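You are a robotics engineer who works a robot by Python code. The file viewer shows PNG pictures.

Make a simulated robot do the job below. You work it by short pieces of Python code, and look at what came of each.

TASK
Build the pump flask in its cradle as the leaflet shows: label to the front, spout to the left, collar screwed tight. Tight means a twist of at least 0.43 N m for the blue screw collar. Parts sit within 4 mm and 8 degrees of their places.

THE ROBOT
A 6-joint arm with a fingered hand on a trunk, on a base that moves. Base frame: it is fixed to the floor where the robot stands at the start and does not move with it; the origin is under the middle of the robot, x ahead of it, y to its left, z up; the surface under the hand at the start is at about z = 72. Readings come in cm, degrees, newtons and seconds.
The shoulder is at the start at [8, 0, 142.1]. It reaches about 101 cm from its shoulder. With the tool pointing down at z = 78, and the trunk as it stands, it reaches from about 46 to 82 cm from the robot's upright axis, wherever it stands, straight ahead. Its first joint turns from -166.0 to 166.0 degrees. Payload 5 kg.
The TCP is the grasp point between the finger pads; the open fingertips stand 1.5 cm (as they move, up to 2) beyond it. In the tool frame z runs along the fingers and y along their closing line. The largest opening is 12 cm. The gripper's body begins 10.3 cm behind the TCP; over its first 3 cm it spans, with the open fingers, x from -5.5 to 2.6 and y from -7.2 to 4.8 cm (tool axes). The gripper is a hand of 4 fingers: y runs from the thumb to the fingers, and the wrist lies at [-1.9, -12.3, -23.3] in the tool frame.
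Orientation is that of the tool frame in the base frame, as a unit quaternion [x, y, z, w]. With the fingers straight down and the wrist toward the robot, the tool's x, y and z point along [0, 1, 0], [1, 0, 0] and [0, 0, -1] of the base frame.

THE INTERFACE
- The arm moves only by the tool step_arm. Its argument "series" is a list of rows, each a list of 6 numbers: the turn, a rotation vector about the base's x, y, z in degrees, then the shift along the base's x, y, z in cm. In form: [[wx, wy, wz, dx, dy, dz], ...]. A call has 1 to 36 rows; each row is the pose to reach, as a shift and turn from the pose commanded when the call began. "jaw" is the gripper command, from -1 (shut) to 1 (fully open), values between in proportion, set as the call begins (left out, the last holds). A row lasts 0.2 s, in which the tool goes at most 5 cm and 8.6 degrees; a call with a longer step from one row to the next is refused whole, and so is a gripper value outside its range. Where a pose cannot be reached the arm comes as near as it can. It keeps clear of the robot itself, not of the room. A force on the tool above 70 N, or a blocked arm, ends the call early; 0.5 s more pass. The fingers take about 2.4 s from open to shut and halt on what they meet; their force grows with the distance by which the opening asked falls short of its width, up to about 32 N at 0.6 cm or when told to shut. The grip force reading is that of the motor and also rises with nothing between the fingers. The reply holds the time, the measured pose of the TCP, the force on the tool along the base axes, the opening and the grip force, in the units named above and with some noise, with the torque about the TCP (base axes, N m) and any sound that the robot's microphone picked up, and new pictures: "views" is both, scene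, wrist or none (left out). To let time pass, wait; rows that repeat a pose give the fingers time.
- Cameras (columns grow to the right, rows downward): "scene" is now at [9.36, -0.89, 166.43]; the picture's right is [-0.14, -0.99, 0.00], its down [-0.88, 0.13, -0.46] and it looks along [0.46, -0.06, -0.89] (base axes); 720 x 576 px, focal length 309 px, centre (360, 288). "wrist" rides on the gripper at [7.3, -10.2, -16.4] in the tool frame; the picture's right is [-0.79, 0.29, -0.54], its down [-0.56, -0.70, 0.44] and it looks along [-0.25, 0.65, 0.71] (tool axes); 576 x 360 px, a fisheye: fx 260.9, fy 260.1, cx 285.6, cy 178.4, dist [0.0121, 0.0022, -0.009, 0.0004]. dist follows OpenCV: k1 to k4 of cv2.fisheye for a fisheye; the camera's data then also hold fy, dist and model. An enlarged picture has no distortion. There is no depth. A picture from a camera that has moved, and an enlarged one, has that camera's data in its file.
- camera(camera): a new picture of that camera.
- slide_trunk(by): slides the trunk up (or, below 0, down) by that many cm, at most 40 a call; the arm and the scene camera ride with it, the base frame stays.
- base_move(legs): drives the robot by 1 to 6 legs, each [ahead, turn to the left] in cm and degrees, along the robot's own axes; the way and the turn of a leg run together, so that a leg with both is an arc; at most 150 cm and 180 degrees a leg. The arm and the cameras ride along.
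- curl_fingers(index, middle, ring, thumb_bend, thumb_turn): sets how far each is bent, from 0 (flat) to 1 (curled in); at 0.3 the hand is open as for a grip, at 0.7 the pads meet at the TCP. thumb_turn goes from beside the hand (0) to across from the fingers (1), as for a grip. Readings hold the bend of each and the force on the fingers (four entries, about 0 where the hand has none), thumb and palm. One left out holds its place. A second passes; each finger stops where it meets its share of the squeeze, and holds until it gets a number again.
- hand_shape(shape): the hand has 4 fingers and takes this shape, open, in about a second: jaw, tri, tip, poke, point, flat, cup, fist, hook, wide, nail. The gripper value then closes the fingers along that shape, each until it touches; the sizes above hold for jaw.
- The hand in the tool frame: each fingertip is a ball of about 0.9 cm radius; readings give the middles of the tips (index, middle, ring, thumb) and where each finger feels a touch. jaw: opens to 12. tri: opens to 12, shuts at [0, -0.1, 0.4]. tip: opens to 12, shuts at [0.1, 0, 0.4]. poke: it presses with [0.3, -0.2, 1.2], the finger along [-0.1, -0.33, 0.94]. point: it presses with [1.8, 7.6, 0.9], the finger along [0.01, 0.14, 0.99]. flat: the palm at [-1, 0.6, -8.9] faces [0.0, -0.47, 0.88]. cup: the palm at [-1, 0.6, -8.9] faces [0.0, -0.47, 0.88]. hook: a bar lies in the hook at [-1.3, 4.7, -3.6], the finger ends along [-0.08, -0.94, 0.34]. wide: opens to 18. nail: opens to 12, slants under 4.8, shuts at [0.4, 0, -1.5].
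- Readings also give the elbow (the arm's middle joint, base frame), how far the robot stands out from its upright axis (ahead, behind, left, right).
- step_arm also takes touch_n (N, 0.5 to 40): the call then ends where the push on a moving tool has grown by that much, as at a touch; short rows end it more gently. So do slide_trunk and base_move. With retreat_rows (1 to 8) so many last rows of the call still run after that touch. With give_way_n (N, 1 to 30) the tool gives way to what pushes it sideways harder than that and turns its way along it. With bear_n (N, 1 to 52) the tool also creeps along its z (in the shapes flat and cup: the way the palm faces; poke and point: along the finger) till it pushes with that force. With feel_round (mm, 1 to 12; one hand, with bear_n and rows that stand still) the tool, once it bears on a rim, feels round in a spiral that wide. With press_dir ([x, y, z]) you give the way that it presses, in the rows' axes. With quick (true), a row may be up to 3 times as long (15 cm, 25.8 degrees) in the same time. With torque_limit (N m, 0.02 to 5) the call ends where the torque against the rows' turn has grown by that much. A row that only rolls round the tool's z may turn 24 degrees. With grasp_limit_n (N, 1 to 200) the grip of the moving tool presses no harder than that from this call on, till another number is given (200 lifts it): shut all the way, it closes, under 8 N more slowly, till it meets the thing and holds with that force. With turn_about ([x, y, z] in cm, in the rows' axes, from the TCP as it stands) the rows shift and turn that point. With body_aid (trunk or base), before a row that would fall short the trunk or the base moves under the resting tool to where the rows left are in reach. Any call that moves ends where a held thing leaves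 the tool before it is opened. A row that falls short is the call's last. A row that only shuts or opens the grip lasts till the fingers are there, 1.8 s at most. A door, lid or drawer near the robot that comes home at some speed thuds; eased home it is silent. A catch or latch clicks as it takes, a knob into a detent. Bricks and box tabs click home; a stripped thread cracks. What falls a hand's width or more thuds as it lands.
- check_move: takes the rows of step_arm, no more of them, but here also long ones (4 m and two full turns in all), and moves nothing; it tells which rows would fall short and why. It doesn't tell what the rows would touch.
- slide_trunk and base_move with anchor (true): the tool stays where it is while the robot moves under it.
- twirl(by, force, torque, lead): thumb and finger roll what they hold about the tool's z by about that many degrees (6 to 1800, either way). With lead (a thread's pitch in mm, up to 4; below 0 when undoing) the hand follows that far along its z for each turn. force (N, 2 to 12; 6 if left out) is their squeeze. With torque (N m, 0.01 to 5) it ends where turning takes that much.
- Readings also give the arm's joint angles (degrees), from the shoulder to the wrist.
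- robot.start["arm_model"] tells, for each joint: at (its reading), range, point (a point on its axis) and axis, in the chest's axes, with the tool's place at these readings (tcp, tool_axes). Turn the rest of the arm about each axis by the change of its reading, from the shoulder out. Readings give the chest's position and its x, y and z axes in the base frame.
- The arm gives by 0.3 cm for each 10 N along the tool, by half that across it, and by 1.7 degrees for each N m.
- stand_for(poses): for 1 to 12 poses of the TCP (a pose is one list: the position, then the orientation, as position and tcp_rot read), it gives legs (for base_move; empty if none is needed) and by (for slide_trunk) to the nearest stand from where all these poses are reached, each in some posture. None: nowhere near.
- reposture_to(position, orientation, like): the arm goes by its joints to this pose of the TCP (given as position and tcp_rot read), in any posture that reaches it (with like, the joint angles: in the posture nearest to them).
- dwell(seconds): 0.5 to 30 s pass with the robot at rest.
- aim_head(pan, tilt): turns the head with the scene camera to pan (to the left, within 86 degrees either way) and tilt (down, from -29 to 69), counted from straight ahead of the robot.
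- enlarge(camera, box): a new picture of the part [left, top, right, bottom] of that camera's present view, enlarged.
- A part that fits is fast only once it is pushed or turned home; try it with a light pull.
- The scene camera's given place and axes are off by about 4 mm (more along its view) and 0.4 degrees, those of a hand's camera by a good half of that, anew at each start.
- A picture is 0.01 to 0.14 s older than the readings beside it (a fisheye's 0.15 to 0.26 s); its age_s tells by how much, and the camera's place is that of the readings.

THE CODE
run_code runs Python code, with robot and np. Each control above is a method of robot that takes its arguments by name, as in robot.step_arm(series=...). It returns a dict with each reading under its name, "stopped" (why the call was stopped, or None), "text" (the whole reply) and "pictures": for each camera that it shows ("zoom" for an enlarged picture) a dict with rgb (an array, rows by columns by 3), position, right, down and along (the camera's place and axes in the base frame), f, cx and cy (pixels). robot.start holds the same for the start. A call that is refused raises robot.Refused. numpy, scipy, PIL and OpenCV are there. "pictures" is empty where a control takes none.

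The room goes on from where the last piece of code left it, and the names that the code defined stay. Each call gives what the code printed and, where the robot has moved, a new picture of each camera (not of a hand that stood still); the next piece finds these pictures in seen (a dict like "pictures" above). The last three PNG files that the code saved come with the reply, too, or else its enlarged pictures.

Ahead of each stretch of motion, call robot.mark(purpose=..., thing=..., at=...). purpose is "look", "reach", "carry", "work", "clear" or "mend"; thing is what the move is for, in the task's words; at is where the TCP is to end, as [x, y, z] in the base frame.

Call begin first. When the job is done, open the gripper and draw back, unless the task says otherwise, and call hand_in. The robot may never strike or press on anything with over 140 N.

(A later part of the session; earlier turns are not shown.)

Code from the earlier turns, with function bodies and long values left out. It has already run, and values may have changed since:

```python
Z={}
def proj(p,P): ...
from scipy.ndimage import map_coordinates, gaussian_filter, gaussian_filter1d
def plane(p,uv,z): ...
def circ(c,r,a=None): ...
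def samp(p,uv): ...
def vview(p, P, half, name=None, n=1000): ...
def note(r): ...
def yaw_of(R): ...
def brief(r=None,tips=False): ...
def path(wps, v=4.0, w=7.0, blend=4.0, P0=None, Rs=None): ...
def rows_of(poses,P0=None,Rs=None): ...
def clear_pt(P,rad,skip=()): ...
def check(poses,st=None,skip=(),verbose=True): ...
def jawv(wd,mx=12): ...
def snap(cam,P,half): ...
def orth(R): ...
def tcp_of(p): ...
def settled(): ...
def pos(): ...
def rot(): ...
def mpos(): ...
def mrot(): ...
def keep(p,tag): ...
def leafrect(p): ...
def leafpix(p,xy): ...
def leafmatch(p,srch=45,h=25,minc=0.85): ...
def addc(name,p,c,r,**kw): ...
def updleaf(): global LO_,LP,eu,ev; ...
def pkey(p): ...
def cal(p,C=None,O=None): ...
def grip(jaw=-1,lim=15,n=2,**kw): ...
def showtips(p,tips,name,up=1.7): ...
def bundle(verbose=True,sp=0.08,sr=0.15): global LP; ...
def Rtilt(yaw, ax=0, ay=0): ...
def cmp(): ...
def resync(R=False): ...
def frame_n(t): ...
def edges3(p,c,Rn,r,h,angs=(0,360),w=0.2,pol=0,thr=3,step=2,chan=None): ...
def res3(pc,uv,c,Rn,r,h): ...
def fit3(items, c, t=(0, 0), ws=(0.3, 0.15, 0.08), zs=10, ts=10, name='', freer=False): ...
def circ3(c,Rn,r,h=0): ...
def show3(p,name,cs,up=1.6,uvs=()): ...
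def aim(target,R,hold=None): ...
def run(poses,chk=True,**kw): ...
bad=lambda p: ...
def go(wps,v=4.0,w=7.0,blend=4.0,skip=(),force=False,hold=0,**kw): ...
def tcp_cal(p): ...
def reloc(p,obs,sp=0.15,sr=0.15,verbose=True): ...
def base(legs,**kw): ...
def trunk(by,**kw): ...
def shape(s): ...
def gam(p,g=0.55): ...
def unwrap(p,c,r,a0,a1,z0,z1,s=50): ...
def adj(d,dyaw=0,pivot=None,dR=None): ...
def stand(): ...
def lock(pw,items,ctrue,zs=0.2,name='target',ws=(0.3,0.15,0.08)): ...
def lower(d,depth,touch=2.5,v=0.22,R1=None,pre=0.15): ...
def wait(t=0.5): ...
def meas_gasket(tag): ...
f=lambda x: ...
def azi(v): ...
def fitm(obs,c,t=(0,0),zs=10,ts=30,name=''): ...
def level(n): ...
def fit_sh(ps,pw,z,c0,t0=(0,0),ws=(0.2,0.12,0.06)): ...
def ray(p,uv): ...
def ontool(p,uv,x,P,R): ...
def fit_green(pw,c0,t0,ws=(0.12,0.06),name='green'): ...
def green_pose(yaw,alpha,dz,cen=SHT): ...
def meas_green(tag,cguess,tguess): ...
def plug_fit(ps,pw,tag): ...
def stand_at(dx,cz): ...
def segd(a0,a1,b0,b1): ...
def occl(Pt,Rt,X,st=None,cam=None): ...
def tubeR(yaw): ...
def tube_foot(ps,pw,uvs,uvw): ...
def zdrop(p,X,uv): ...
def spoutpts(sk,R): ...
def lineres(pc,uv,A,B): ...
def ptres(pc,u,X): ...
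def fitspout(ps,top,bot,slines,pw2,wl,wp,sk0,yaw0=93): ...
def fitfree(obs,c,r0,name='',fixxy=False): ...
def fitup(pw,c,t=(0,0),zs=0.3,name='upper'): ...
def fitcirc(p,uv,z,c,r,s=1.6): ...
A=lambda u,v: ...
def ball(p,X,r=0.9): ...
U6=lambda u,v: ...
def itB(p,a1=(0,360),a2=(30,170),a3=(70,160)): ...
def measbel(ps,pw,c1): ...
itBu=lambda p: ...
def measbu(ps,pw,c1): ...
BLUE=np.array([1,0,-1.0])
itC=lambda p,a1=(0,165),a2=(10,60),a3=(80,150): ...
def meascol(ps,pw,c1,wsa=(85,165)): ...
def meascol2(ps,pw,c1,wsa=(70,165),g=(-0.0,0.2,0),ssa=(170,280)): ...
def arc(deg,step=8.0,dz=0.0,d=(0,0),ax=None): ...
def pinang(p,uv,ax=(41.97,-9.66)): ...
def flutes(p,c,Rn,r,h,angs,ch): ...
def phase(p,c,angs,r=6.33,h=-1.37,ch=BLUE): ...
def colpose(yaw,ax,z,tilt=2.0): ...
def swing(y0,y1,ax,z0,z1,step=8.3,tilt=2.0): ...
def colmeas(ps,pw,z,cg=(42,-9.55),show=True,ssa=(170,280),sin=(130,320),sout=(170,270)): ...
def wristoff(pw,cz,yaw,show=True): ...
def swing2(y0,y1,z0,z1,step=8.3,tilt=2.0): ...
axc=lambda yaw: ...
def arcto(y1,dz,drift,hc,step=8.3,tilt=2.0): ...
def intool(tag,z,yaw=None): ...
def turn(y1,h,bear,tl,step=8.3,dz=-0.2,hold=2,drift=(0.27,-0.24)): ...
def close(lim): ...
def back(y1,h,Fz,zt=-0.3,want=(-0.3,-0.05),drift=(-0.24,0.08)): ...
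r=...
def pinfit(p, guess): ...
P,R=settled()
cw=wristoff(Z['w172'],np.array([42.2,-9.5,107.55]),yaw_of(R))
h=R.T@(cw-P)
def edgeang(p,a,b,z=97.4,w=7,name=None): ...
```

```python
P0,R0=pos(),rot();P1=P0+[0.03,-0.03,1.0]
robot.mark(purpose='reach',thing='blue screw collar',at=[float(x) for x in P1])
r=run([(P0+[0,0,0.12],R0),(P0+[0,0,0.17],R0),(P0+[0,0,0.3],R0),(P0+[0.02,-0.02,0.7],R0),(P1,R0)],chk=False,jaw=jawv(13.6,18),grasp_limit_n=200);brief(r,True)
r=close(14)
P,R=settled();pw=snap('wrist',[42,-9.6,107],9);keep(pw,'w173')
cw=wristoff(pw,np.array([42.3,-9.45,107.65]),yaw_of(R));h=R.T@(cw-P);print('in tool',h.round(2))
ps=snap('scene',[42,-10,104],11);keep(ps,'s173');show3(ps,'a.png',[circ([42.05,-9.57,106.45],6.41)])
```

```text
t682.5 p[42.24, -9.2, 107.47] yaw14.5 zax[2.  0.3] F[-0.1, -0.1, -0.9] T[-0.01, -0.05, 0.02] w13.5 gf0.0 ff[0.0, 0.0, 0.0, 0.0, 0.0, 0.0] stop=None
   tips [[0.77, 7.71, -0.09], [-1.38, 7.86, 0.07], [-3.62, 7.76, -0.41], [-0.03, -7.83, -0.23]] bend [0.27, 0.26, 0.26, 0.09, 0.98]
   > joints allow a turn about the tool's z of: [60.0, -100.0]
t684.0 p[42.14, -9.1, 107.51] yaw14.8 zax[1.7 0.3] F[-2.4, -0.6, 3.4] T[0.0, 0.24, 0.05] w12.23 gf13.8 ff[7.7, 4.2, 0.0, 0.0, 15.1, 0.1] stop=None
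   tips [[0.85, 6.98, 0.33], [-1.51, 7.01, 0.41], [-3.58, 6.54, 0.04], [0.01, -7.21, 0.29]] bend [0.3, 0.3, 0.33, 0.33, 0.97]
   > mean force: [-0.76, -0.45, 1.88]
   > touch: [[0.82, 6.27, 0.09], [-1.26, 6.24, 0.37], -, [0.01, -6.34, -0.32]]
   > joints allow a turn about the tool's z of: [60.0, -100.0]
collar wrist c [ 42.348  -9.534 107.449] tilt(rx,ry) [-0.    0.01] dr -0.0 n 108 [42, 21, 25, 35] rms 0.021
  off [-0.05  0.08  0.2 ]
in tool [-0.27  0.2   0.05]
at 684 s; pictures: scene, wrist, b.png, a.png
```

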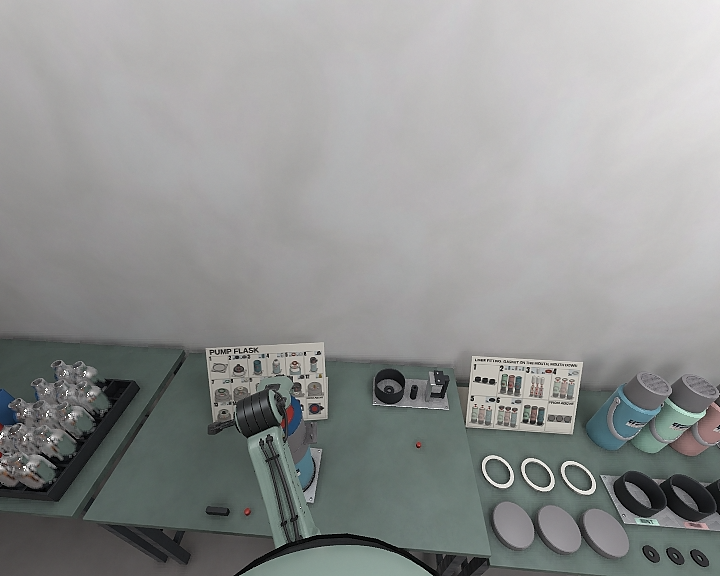

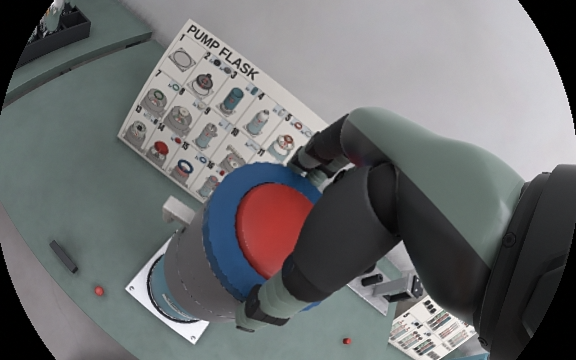

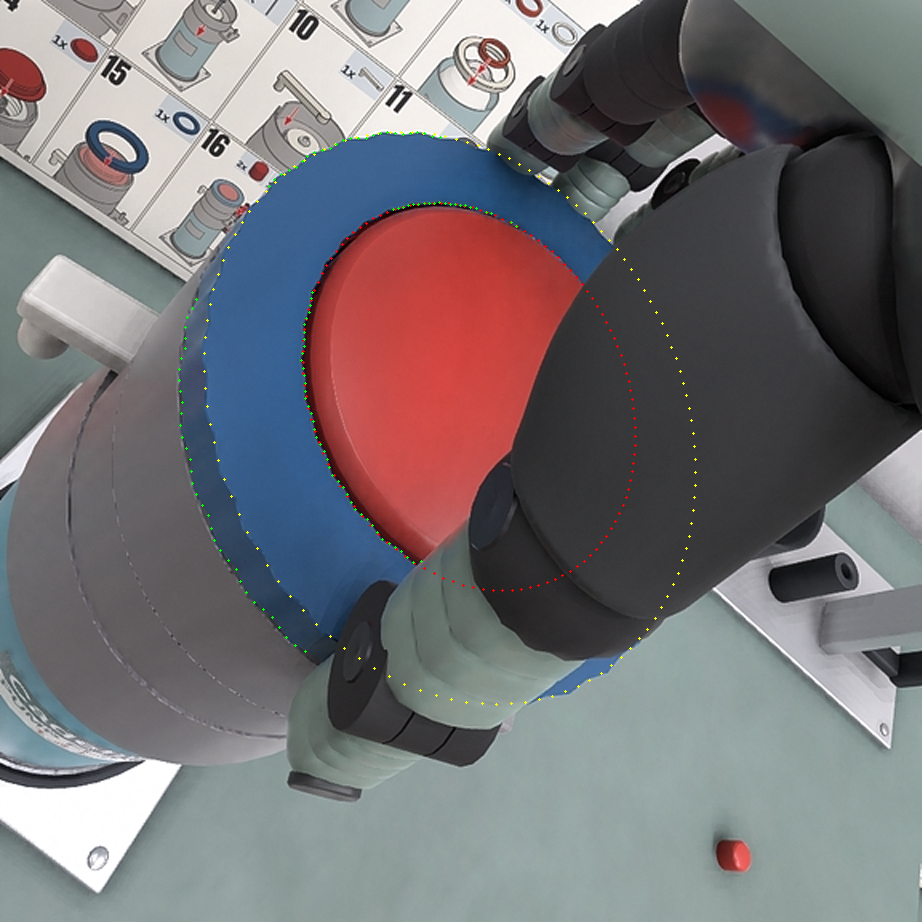

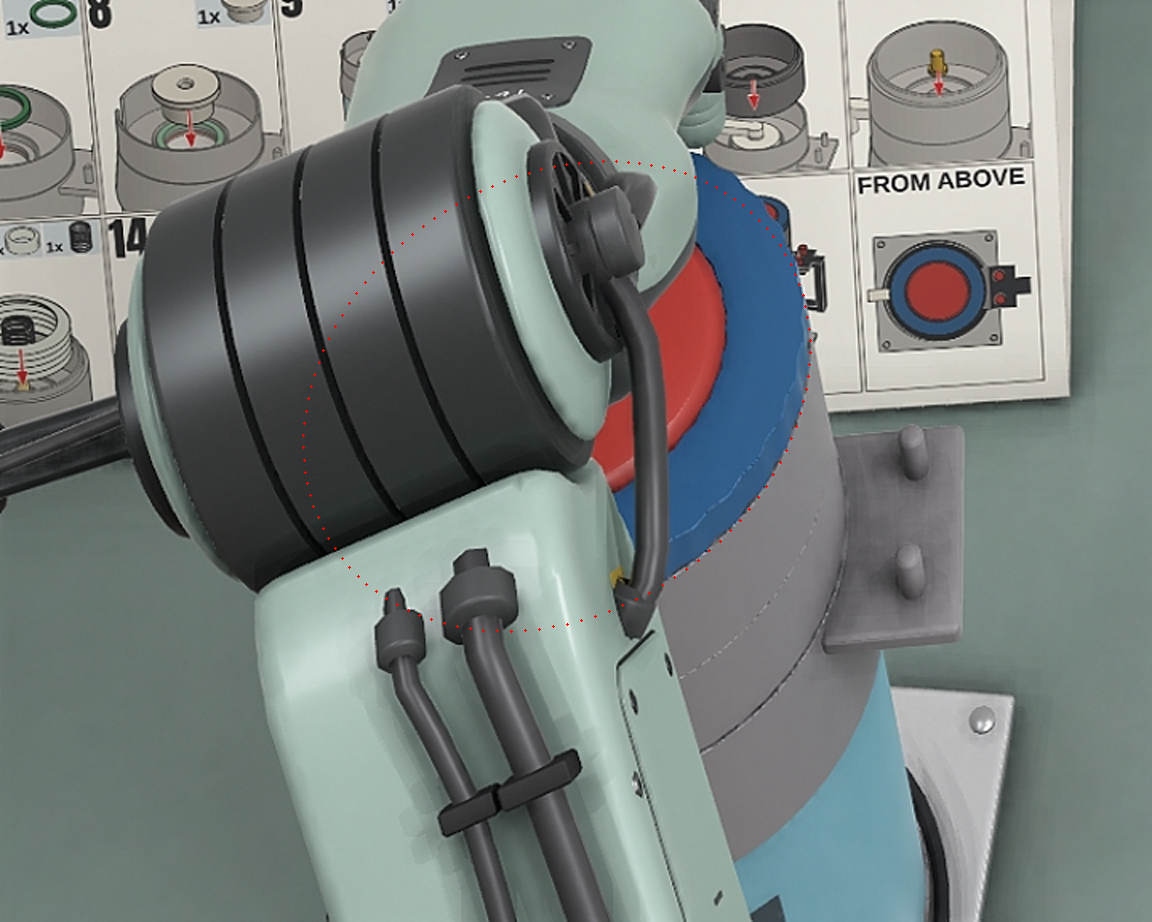

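```python
X0=plane(cal(Z['s152']),np.array([1070,690])/1.6,97.4).ravel()
RB=(X0-np.array([41.95,-9.64,0]))[:2]@np.array([np.sin(np.radians(3.95)),-np.cos(np.radians(3.95))]);print('RB',RB)
def bedge(p,g,ax=(42.05,-9.58),w=0.5):
    pc=cal(p)
    for w_ in (w,0.2):
        e=np.array([np.cos(np.radians(g)),np.sin(np.radians(g)),0]);n=np.array([e[1],-e[0],0]);o=np.array([ax[0],ax[1],97.4])+RB*n if w_==w else o2
        X=[]
        for t in np.linspace(-2.2,2.2,23):
            L=o+e*t+n*np.linspace(-w_,w_,61)[:,None];I=samp(p,proj(pc,L))
            gg=-np.gradient(gaussian_filter1d(I[:,0]-I[:,1],2.5));X.append(L[np.argmax(gg)])
        X=np.array(X);k=np.polyfit(X[:,0],X[:,1],1);res=X[:,1]-np.polyval(k,X[:,0]);ok=np.abs(res)<2*res.std()+1e-4;k=np.polyfit(X[ok,0],X[ok,1],1)
        g=np.degrees(np.arctan(k[0]));o2=np.array([X[:,0].mean(),np.polyval(k,X[:,0].mean()),97.4])
    return round(g,2),round(res[ok].std(),3)
def gauge(tag,g):
    P,R=settled();ps=snap('scene',[42,-10,104],11);pw=snap('wrist',[42,-9.6,107],9);keep(ps,'s'+tag);keep(pw,'w'+tag)
    cw=wristoff(pw,np.array([42.25,-9.5,107.5]),yaw_of(R));h=R.T@(cw-P)
    y=yaw_of(R);ph=[q for q in phase(pw,cw,(y+102,y+172)) if q[1]==36]
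    print('yaw',round(y,2),'flask',bedge(ps,g),'flutes(wrist)',ph,'in tool',h.round(2))
    show3(ps,'a.png',[circ([42.05,-9.57,106.45],6.41)]);return h
print(bedge(Z['s152'],4),bedge(Z['s172'],13))
h=gauge('173',13)
def tighten(deg,bear,tl=0.7,pre=4,step=1.0,**kw):
    y0=yaw_of(rot());ps_=arcto(y0-deg,0,np.array([0.2,-0.24])*deg/136,np.array([h[0],h[1],0]),step=step,tilt=TILT)
    robot.mark(purpose='work',thing='blue screw collar',at=[float(x) for x in ps_[-1][0]])
    r=run([(pos(),rot())]*pre+ps_+[ps_[-1]]*2,chk=False,bear_n=bear,torque_limit=tl,**kw);brief(r,True);return r
TILT=2.0
r=tighten(8,26,grasp_limit_n=24)
h=gauge('174',12)
```

```text
RB 9.702585737822615
(np.float64(3.95), np.float64(0.005)) (np.float64(13.26), np.float64(0.007))
collar wrist c [ 42.352  -9.533 107.441] tilt(rx,ry) [-0.    0.01] dr -0.0 n 108 [42, 20, 25, 35] rms 0.022
  off [-0.1   0.03  0.06]
yaw 14.61 flask (np.float64(13.34), np.float64(0.006)) flutes(wrist) [(np.float64(0.02), 36, np.float64(1.48))] in tool [-0.27  0.21  0.06]
t687.2 p[42.26, -8.97, 107.18] yaw7.5 zax[2.2 0.8] F[-5.0, -0.3, 25.2] T[-0.05, 0.17, 0.3] w11.67 gf24.2 ff[14.3, 7.3, 0.1, 0.0, 28.1, 0.0] stop=None
   tips [[0.85, 6.98, 0.33], [-1.36, 6.98, 0.43], [-3.58, 6.54, 0.04], [-0.45, -7.13, 0.14]] bend [0.31, 0.3, 0.33, 0.34, 0.99]
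   > mean force: [-4.71, -0.63, 25.36]
   > touch: [[0.72, 6.33, -0.01], [-1.16, 6.27, 0.45], -, [-0.32, -6.29, -0.68]]
   > joints allow a turn about the tool's z of: [60.0, -110.0]
collar wrist c [ 42.261  -9.491 107.562] tilt(rx,ry) [-0.  0.] dr 0.0 n 106 [43, 19, 25, 36] rms 0.021
  off [-0.01 -0.01 -0.06]
yaw 7.42 flask (np.float64(13.13), np.float64(0.007)) flutes(wrist) [(np.float64(0.02), 36, np.float64(-3.35))] in tool [-0.4   0.22 -0.3 ]
at 687 s; pictures: scene, wrist, b.png, a.png
```

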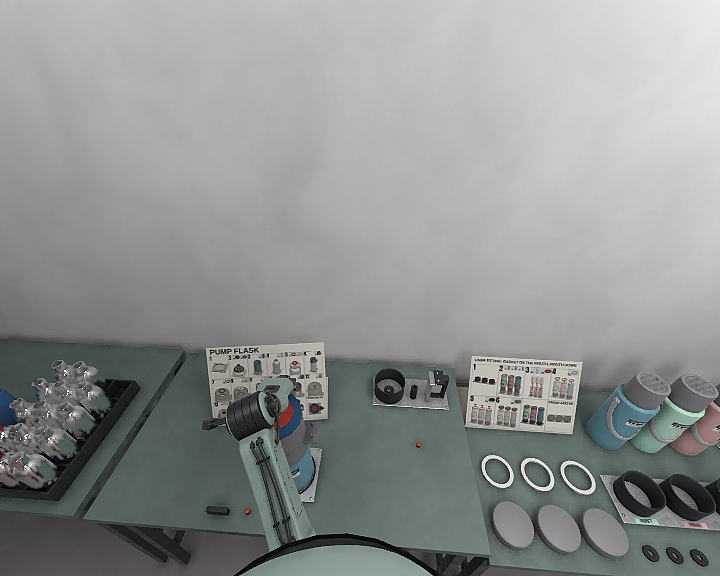

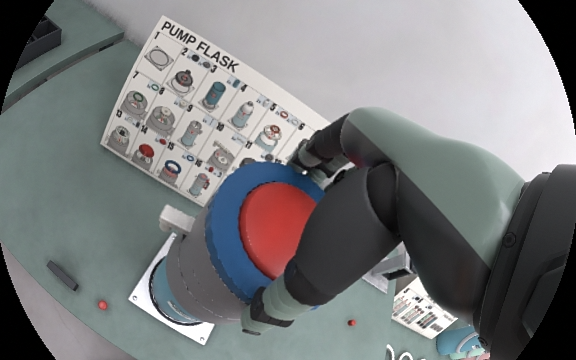

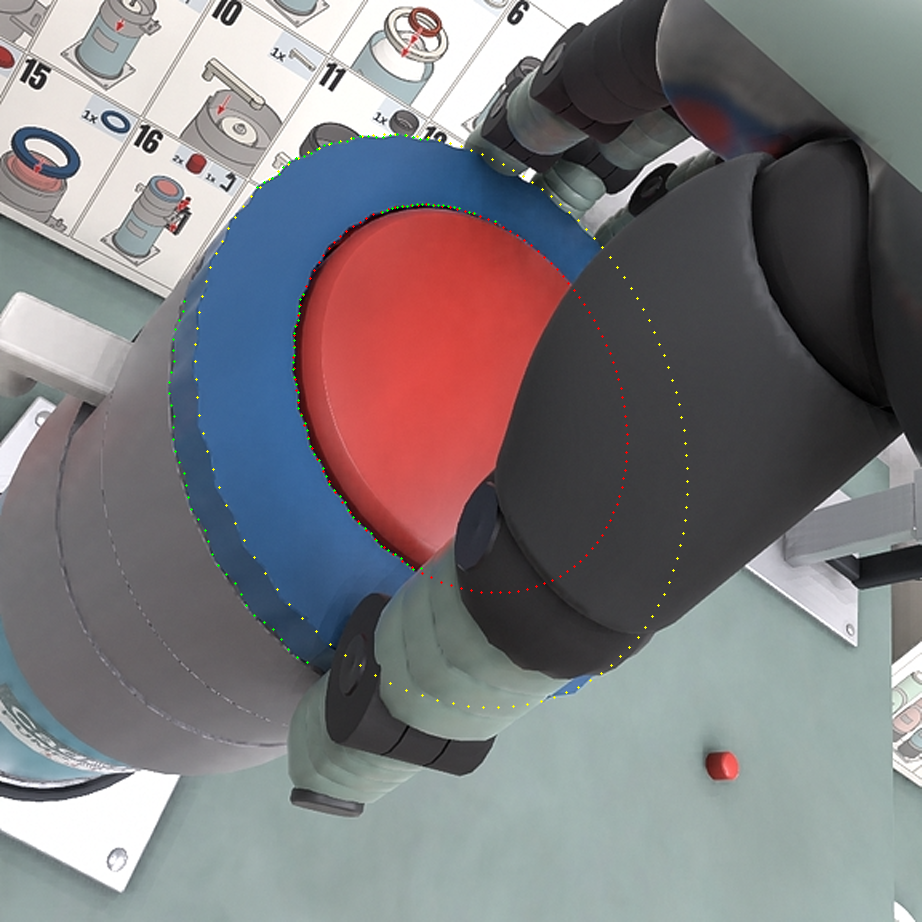

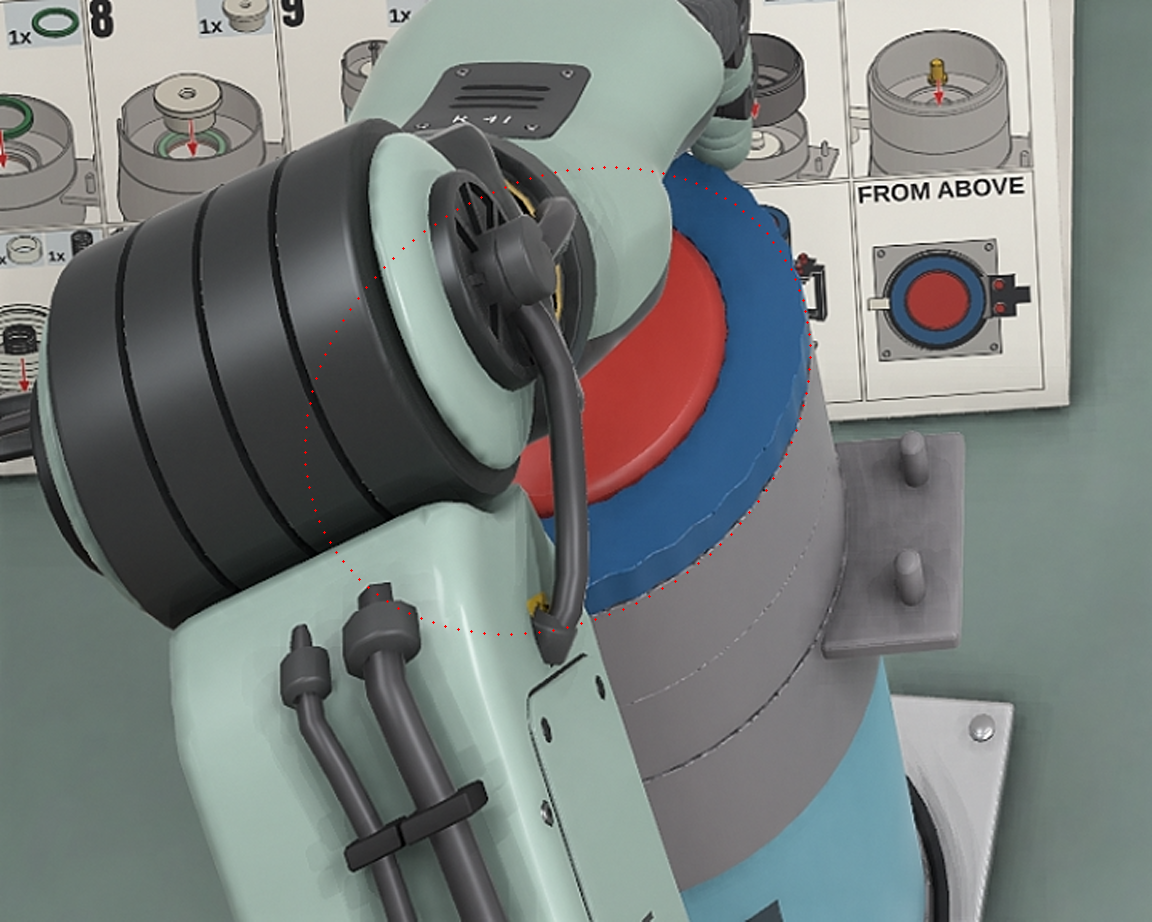

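```python
def tighten(deg,bear,tl=0.7,pre=0,step=1.2,d=(0,0),**kw):
    y0=yaw_of(rot());P0,R0=pos(),rot();hc=np.array([h[0],h[1],0]);ax=P0+R0@hc
    ps_=arc(-deg,step=step,d=np.array([0.1,-0.24])*deg/136+np.array(d),ax=ax)
    robot.mark(purpose='work',thing='blue screw collar',at=[float(x) for x in ps_[-1][0]])
    r=run([(pos(),rot())]*pre+ps_+[ps_[-1]]*2,chk=False,bear_n=bear,torque_limit=tl,**kw);brief(r,True);return r
resync(R=True)
r=tighten(12,26,tl=0.4,d=(-0.12,-0.02))
h=gauge('175',12)
```

```text
t691.2 p[42.24, -8.78, 107.21] yaw-4.6 zax[2.4 0.4] F[-3.8, -0.6, 24.7] T[0.0, 0.17, 0.39] w11.68 gf23.9 ff[14.9, 7.6, 0.2, 0.0, 27.7, 0.0] stop=None
   tips [[0.92, 6.97, 0.33], [-1.34, 7.09, 0.47], [-3.58, 6.54, 0.04], [-0.58, -7.23, 0.08]] bend [0.3, 0.3, 0.33, 0.34, 0.99]
   > mean force: [-3.4, -0.11, 25.86]
   > touch: [[0.94, 6.28, -0.2], [-1.22, 6.4, 0.4], -, [-0.37, -6.3, -0.81]]
   > joints allow a turn about the tool's z of: [50.0, -130.0]
collar wrist c [ 42.175  -9.509 107.504] tilt(rx,ry) [-0.  0.] dr -0.0 n 105 [44, 17, 25, 36] rms 0.02
  off [ 0.08  0.01 -0.  ]
yaw -4.51 flask (np.float64(11.88), np.float64(0.006)) flutes(wrist) [(np.float64(0.019), 36, np.float64(-4.25))] in tool [-0.45  0.26 -0.35]
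at 691 s; pictures: scene, wrist, b.png, a.png
```

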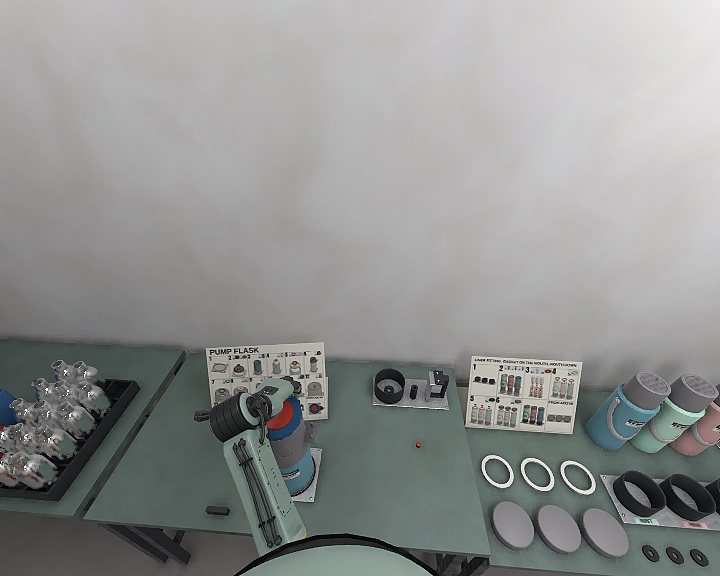

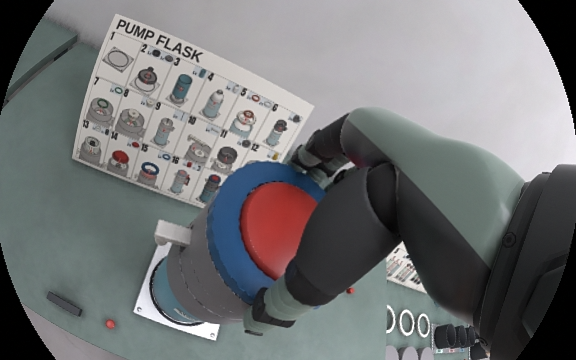

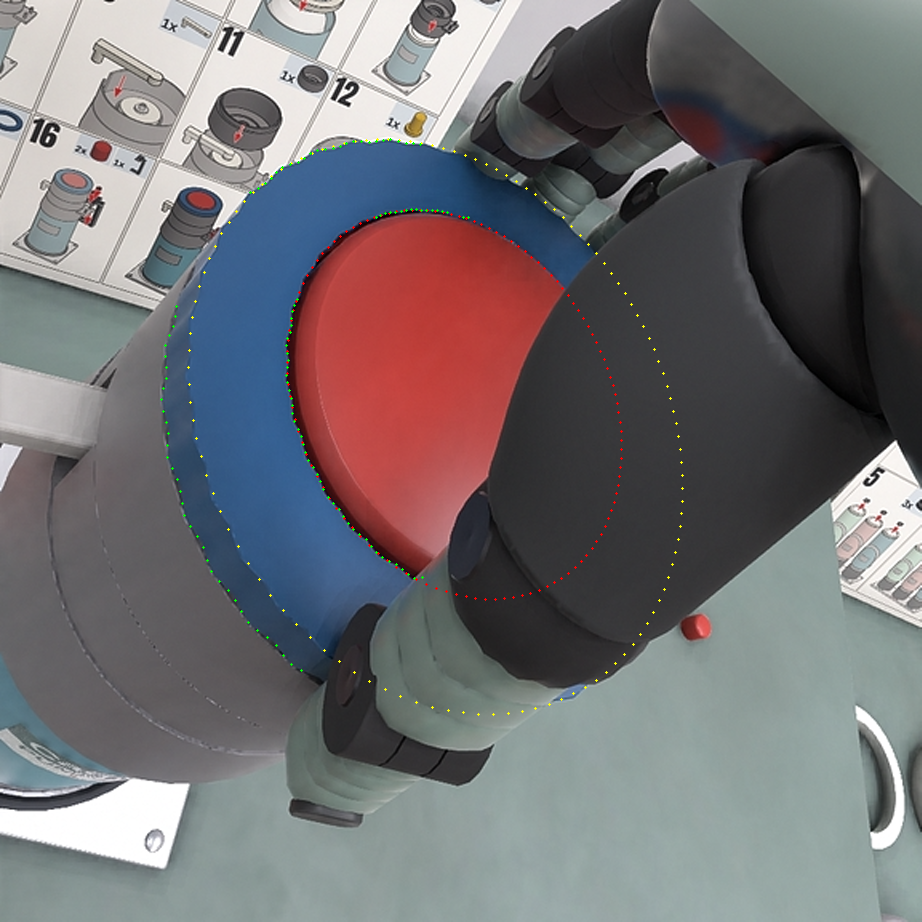

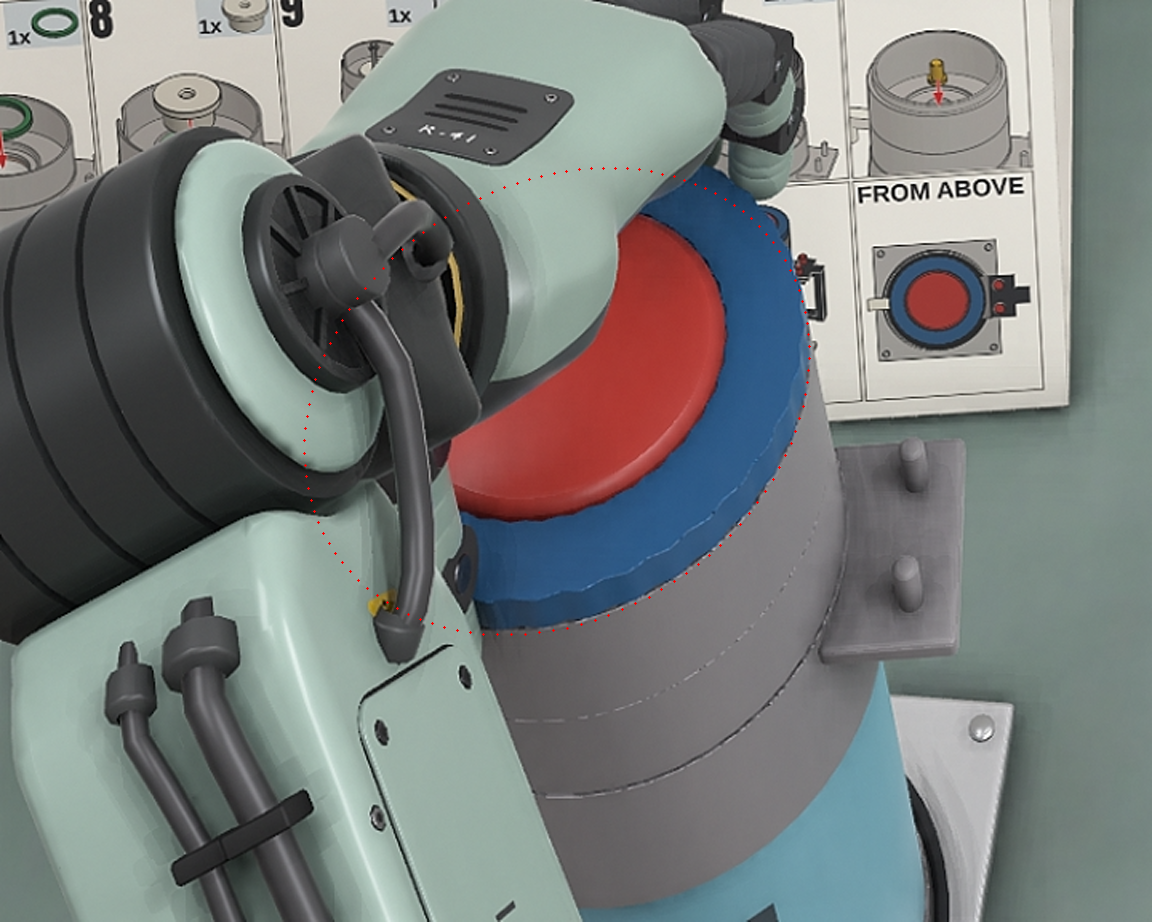

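```python
resync(R=True)
P0,R0=pos(),rot();hc=np.array([h[0],h[1],0]);ax=P0+R0@hc;d0=np.array([-0.25,0,0])
pre=[(P0+d0*k,R0) for k in (0.3,0.6,0.85,1,1)]
ps_=[(P+d0,R) for P,R in arc(-15,step=1.4,d=(-0.03,-0.03),ax=ax)]
robot.mark(purpose='work',thing='blue screw collar',at=[float(x) for x in ps_[-1][0]])
r=run(pre+ps_+[ps_[-1]],chk=False,bear_n=42,torque_limit=0.4,grasp_limit_n=32);brief(r,True)
h=gauge('176',11)
```

```text
t696.9 p[42.58, -8.58, 106.71] yaw-18.1 zax[3.2 0.1] F[-3.6, -1.1, 10.9] T[0.15, 0.3, 0.37] w11.67 gf31.6 ff[20.9, 10.0, 3.0, 0.0, 37.9, 0.0] stop=stopped in row 18: the torque grew by the amount asked; the commanded pose is now the measured one
   tips [[1.05, 7.32, 0.2], [-1.44, 6.99, 0.38], [-3.72, 6.42, 0.05], [-0.7, -7.0, -0.03]] bend [0.29, 0.3, 0.33, 0.34, 1.0]
   > touch: [[0.87, 6.62, -0.52], [-1.24, 6.46, 0.32], [-3.38, 5.82, -0.02], [-0.33, -6.07, -1.38]]
   > joints allow a turn about the tool's z of: [30.0, -140.0]
   > stopped in row 18: the torque grew by the amount asked; the commanded pose is now the measured one
collar wrist c [ 42.618  -9.366 107.504] tilt(rx,ry) [0.   0.01] dr -0.0 n 86 [45, 16, 25, 35] rms 0.019
  off [-0.37 -0.13 -0.  ]
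yaw -18.14 flask (np.float64(9.71), np.float64(0.009)) flutes(wrist) [(np.float64(0.02), 36, np.float64(3.19))] in tool [-0.59  0.6  -0.8 ]
at 697 s; pictures: scene, wrist, b.png, a.png
```

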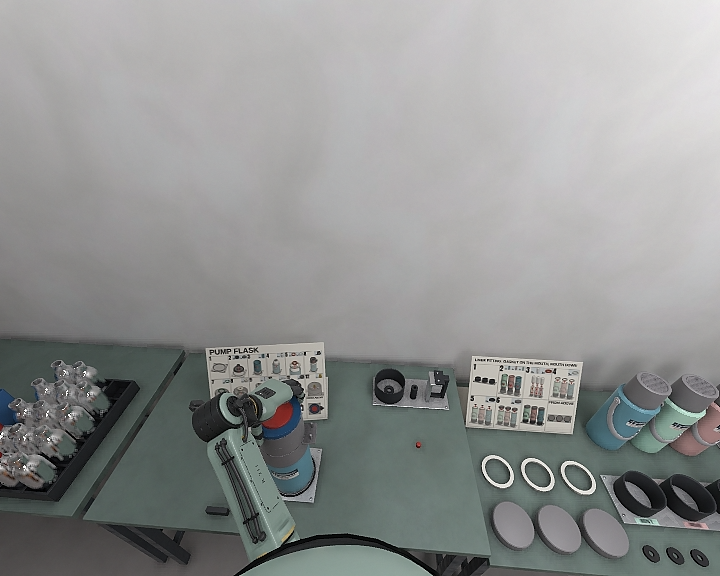

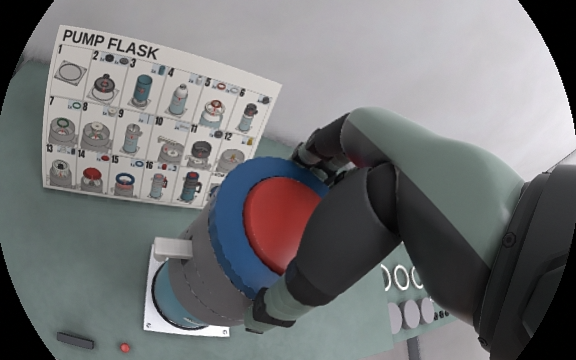

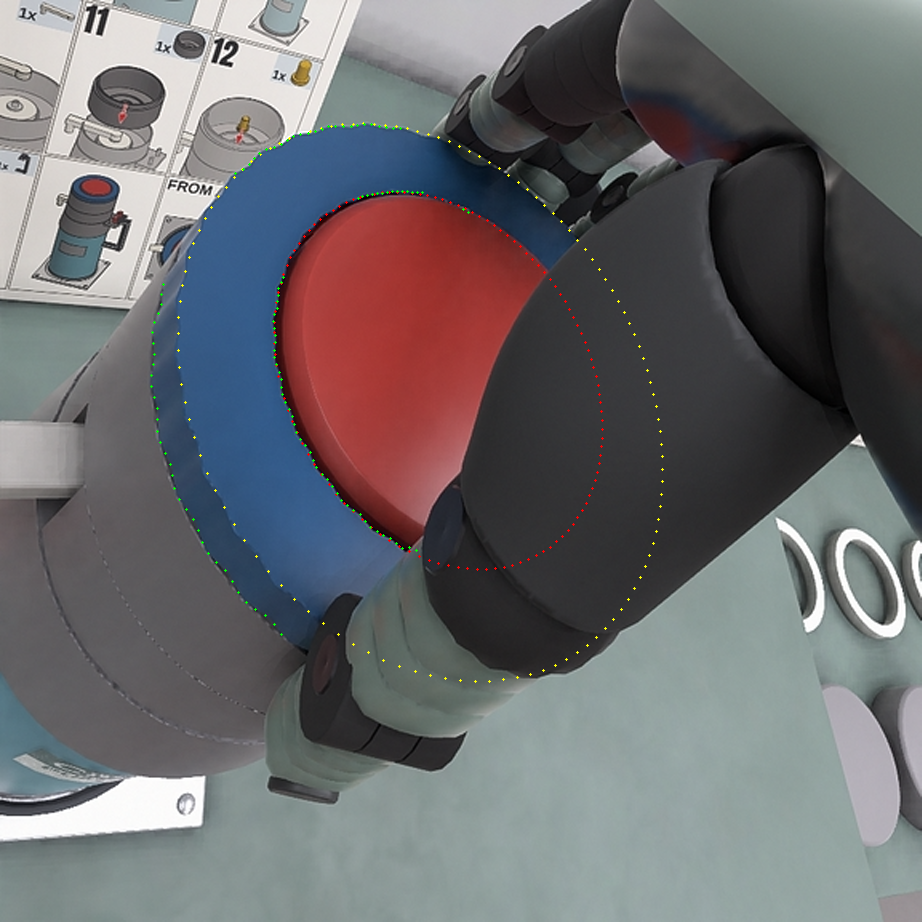

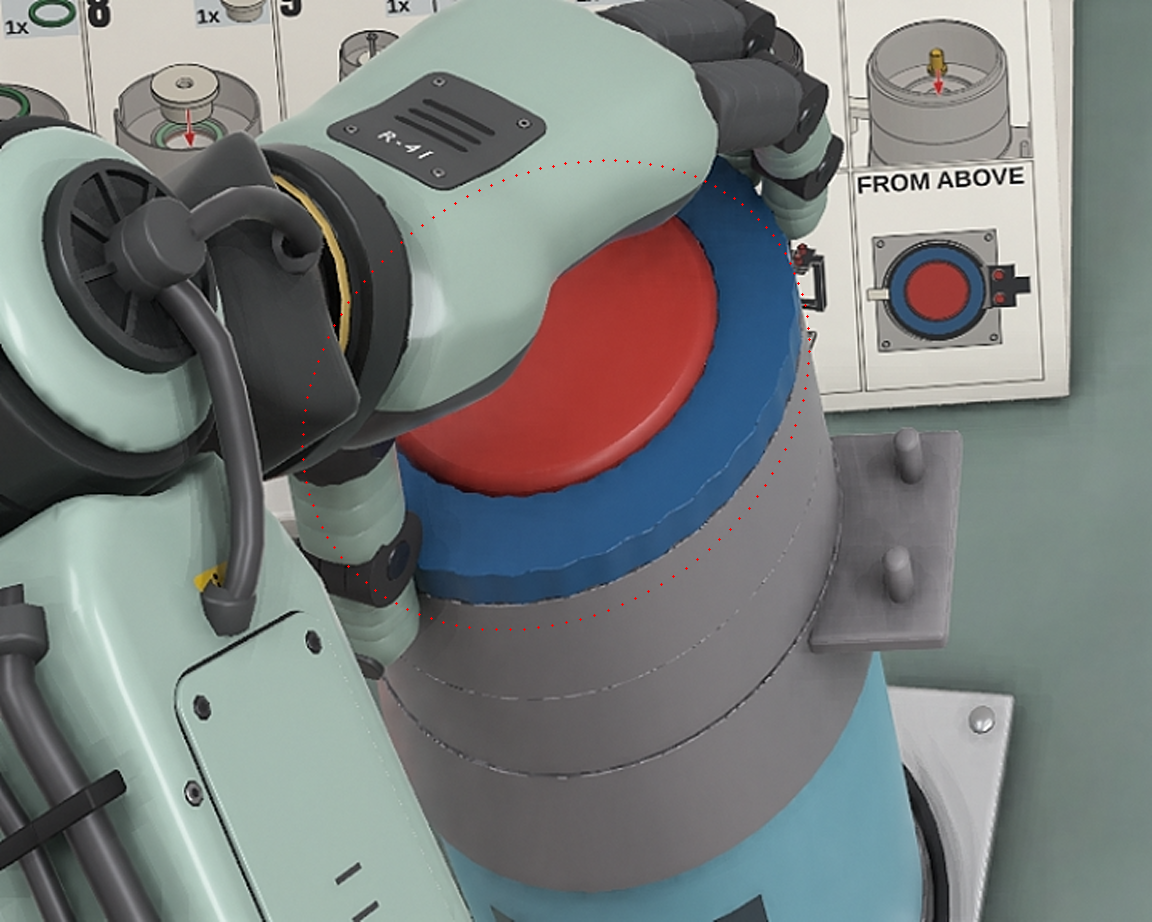

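```python
def topfit(ps,g,sin=(170,320),sout=(185,270)):
    c,Rn,E=fit3([(ps,4.37,0,sin,-BLUE),(ps,6.33,-1.37,sout,BLUE)],[g[0],g[1],107.7],ws=(0.4,0.2,0.12),ts=0.05,zs=0.003,name='collar top')
    show3(ps,'a.png',[circ3(c,Rn,4.37,0),circ3(c,Rn,6.33,-1.37)],uvs=E);print(phase(ps,c,(190,270)));return c
for t,g in (('s171',(42.1,-9.6)),('s175',(42.15,-9.55)),('s176',(42.65,-9.25))): topfit(Z[t],g,sin=(190,310))
r=wait(0.5)
p2=snap('scene',[42,-12,73],11);keep(p2,'s176b');show3(p2,'b.png',[circ([41.97,-9.66,73],6.4)])
```

```text
collar top c [ 42.139  -9.571 107.7  ] tilt(rx,ry) [-0.  0.] dr -0.0 n 85 [52, 43] rms 0.02
[(np.float64(0.02), 36, np.float64(-4.87)), (np.float64(0.019), 35, np.float64(-1.23)), (np.float64(0.019), 37, np.float64(1.43))]
collar top c [ 42.184  -9.555 107.7  ] tilt(rx,ry) [0. 0.] dr -0.0 n 97 [60, 43] rms 0.02
[(np.float64(0.018), 36, np.float64(-4.46)), (np.float64(0.017), 37, np.float64(1.85)), (np.float64(0.017), 35, np.float64(-0.83))]
collar top c [ 42.626  -9.198 107.7  ] tilt(rx,ry) [0. 0.] dr -0.0 n 94 [60, 43] rms 0.019
[(np.float64(0.019), 36, np.float64(2.89)), (np.float64(0.018), 35, np.float64(-3.62)), (np.float64(0.017), 37, np.float64(-0.69))]
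t697.6 p[42.32, -8.75, 106.83] yaw-18.5 zax[3.4 0. ] F[-3.9, -0.8, 10.1] T[0.04, 0.12, 0.16] w11.62 gf32.4 ff[20.6, 9.7, 4.1, 0.1, 37.4, 0.0] stop=None
   > mean force: [-3.98, -1.37, 9.87]
   > touch: [[1.05, 6.51, -0.64], [-1.31, 6.57, 0.49], [-3.3, 5.9, -0.06], [-0.57, -6.1, -1.34]]
at 698 s; pictures: scene, wrist, a.png, b.png
```

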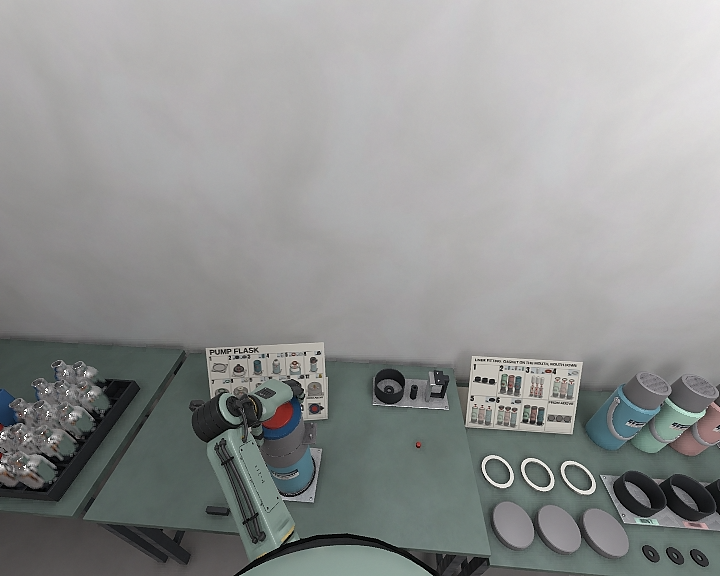

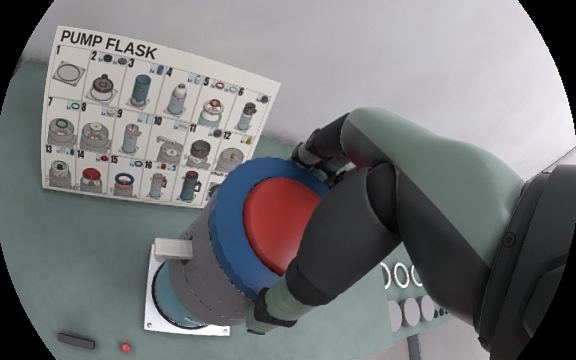

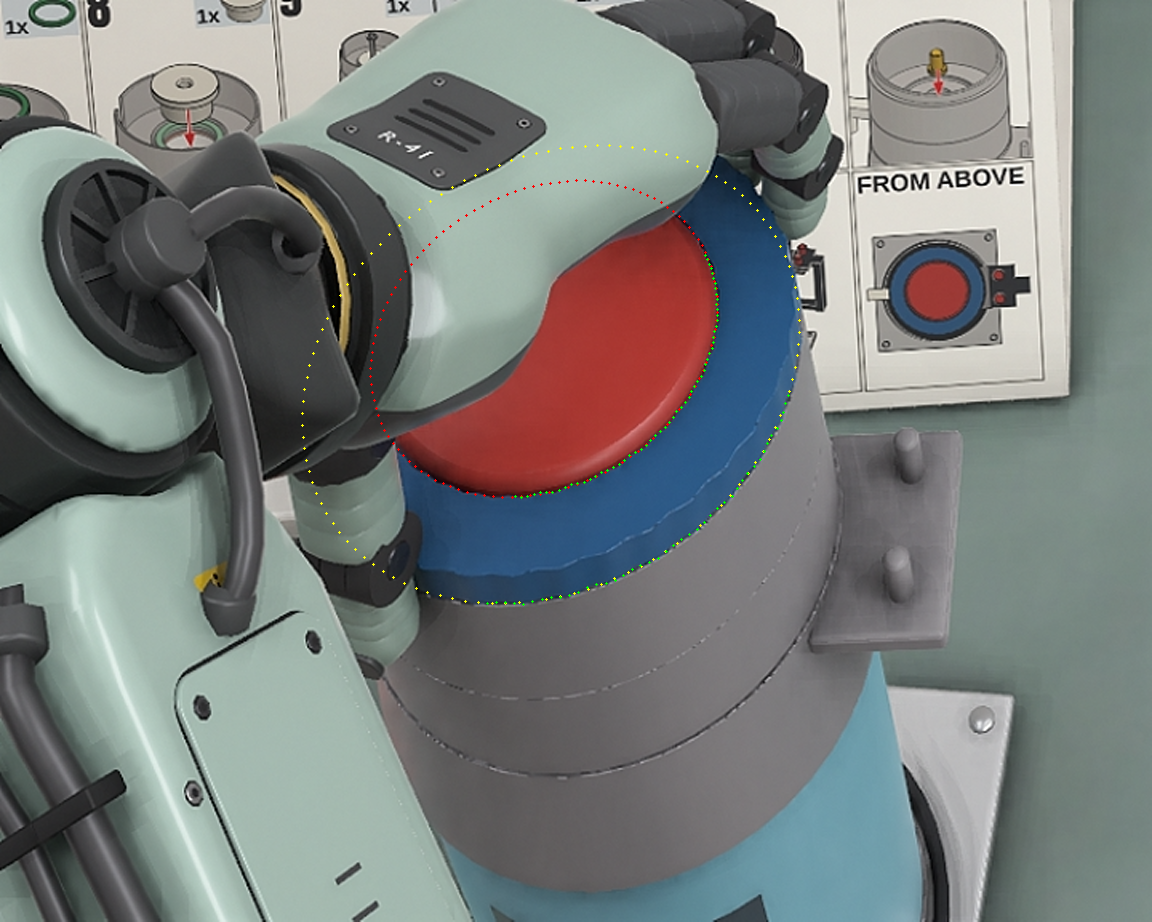

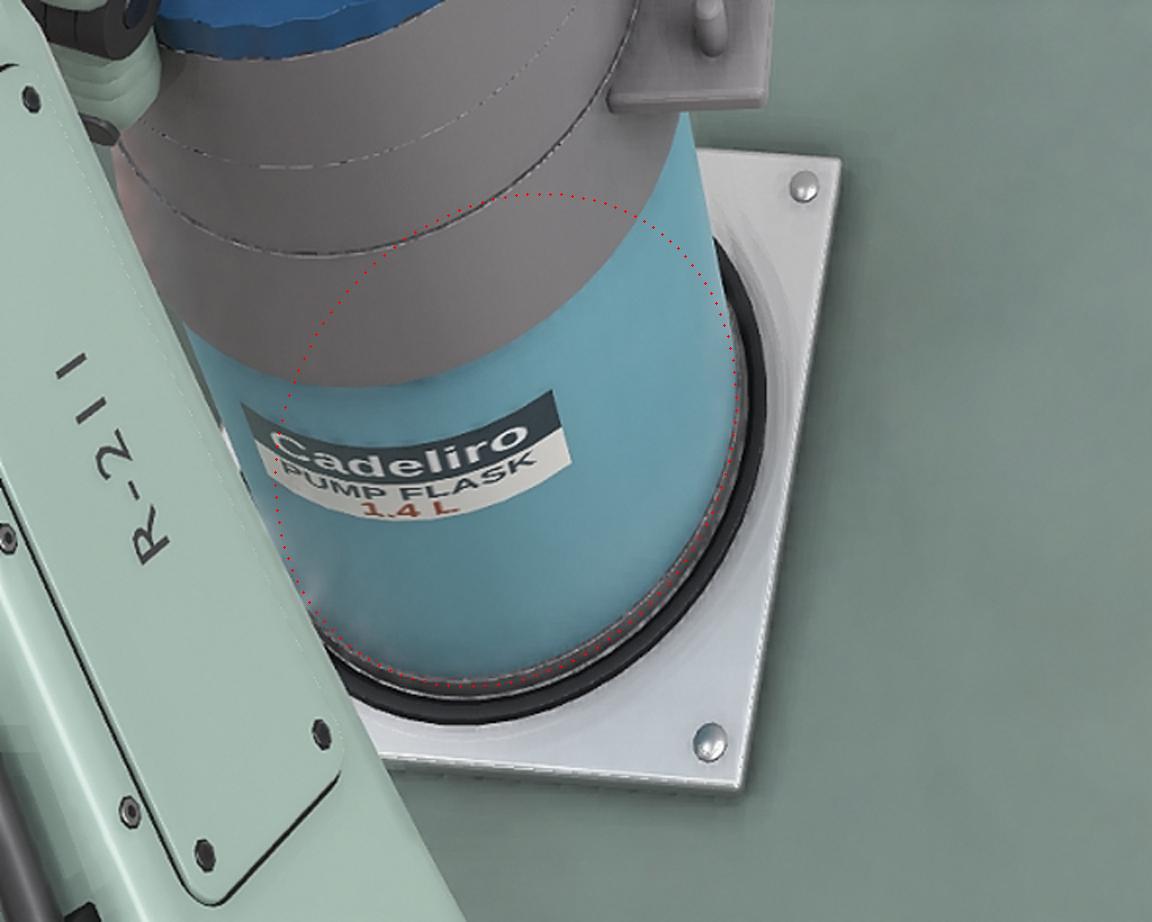

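```python
h=gauge('177',7)
c=topfit(Z['s177'],(42.4,-9.4))
```

```text
collar wrist c [ 42.619  -9.475 107.545] tilt(rx,ry) [-0.    0.01] dr -0.0 n 97 [45, 15, 25, 35] rms 0.021
  off [-0.37 -0.03 -0.05]
yaw -18.62 flask (np.float64(9.85), np.float64(0.008)) flutes(wrist) [(np.float64(0.019), 36, np.float64(3.21))] in tool [-0.39  0.55 -0.73]
collar top c [ 42.486  -9.3   107.7  ] tilt(rx,ry) [0.   0.01] dr -0.0 n 108 [75, 43] rms 0.019
[(np.float64(0.019), 36, np.float64(2.87)), (np.float64(0.017), 35, np.float64(-3.61)), (np.float64(0.017), 37, np.float64(-0.72))]
at 698 s; pictures: b.png, a.png
```

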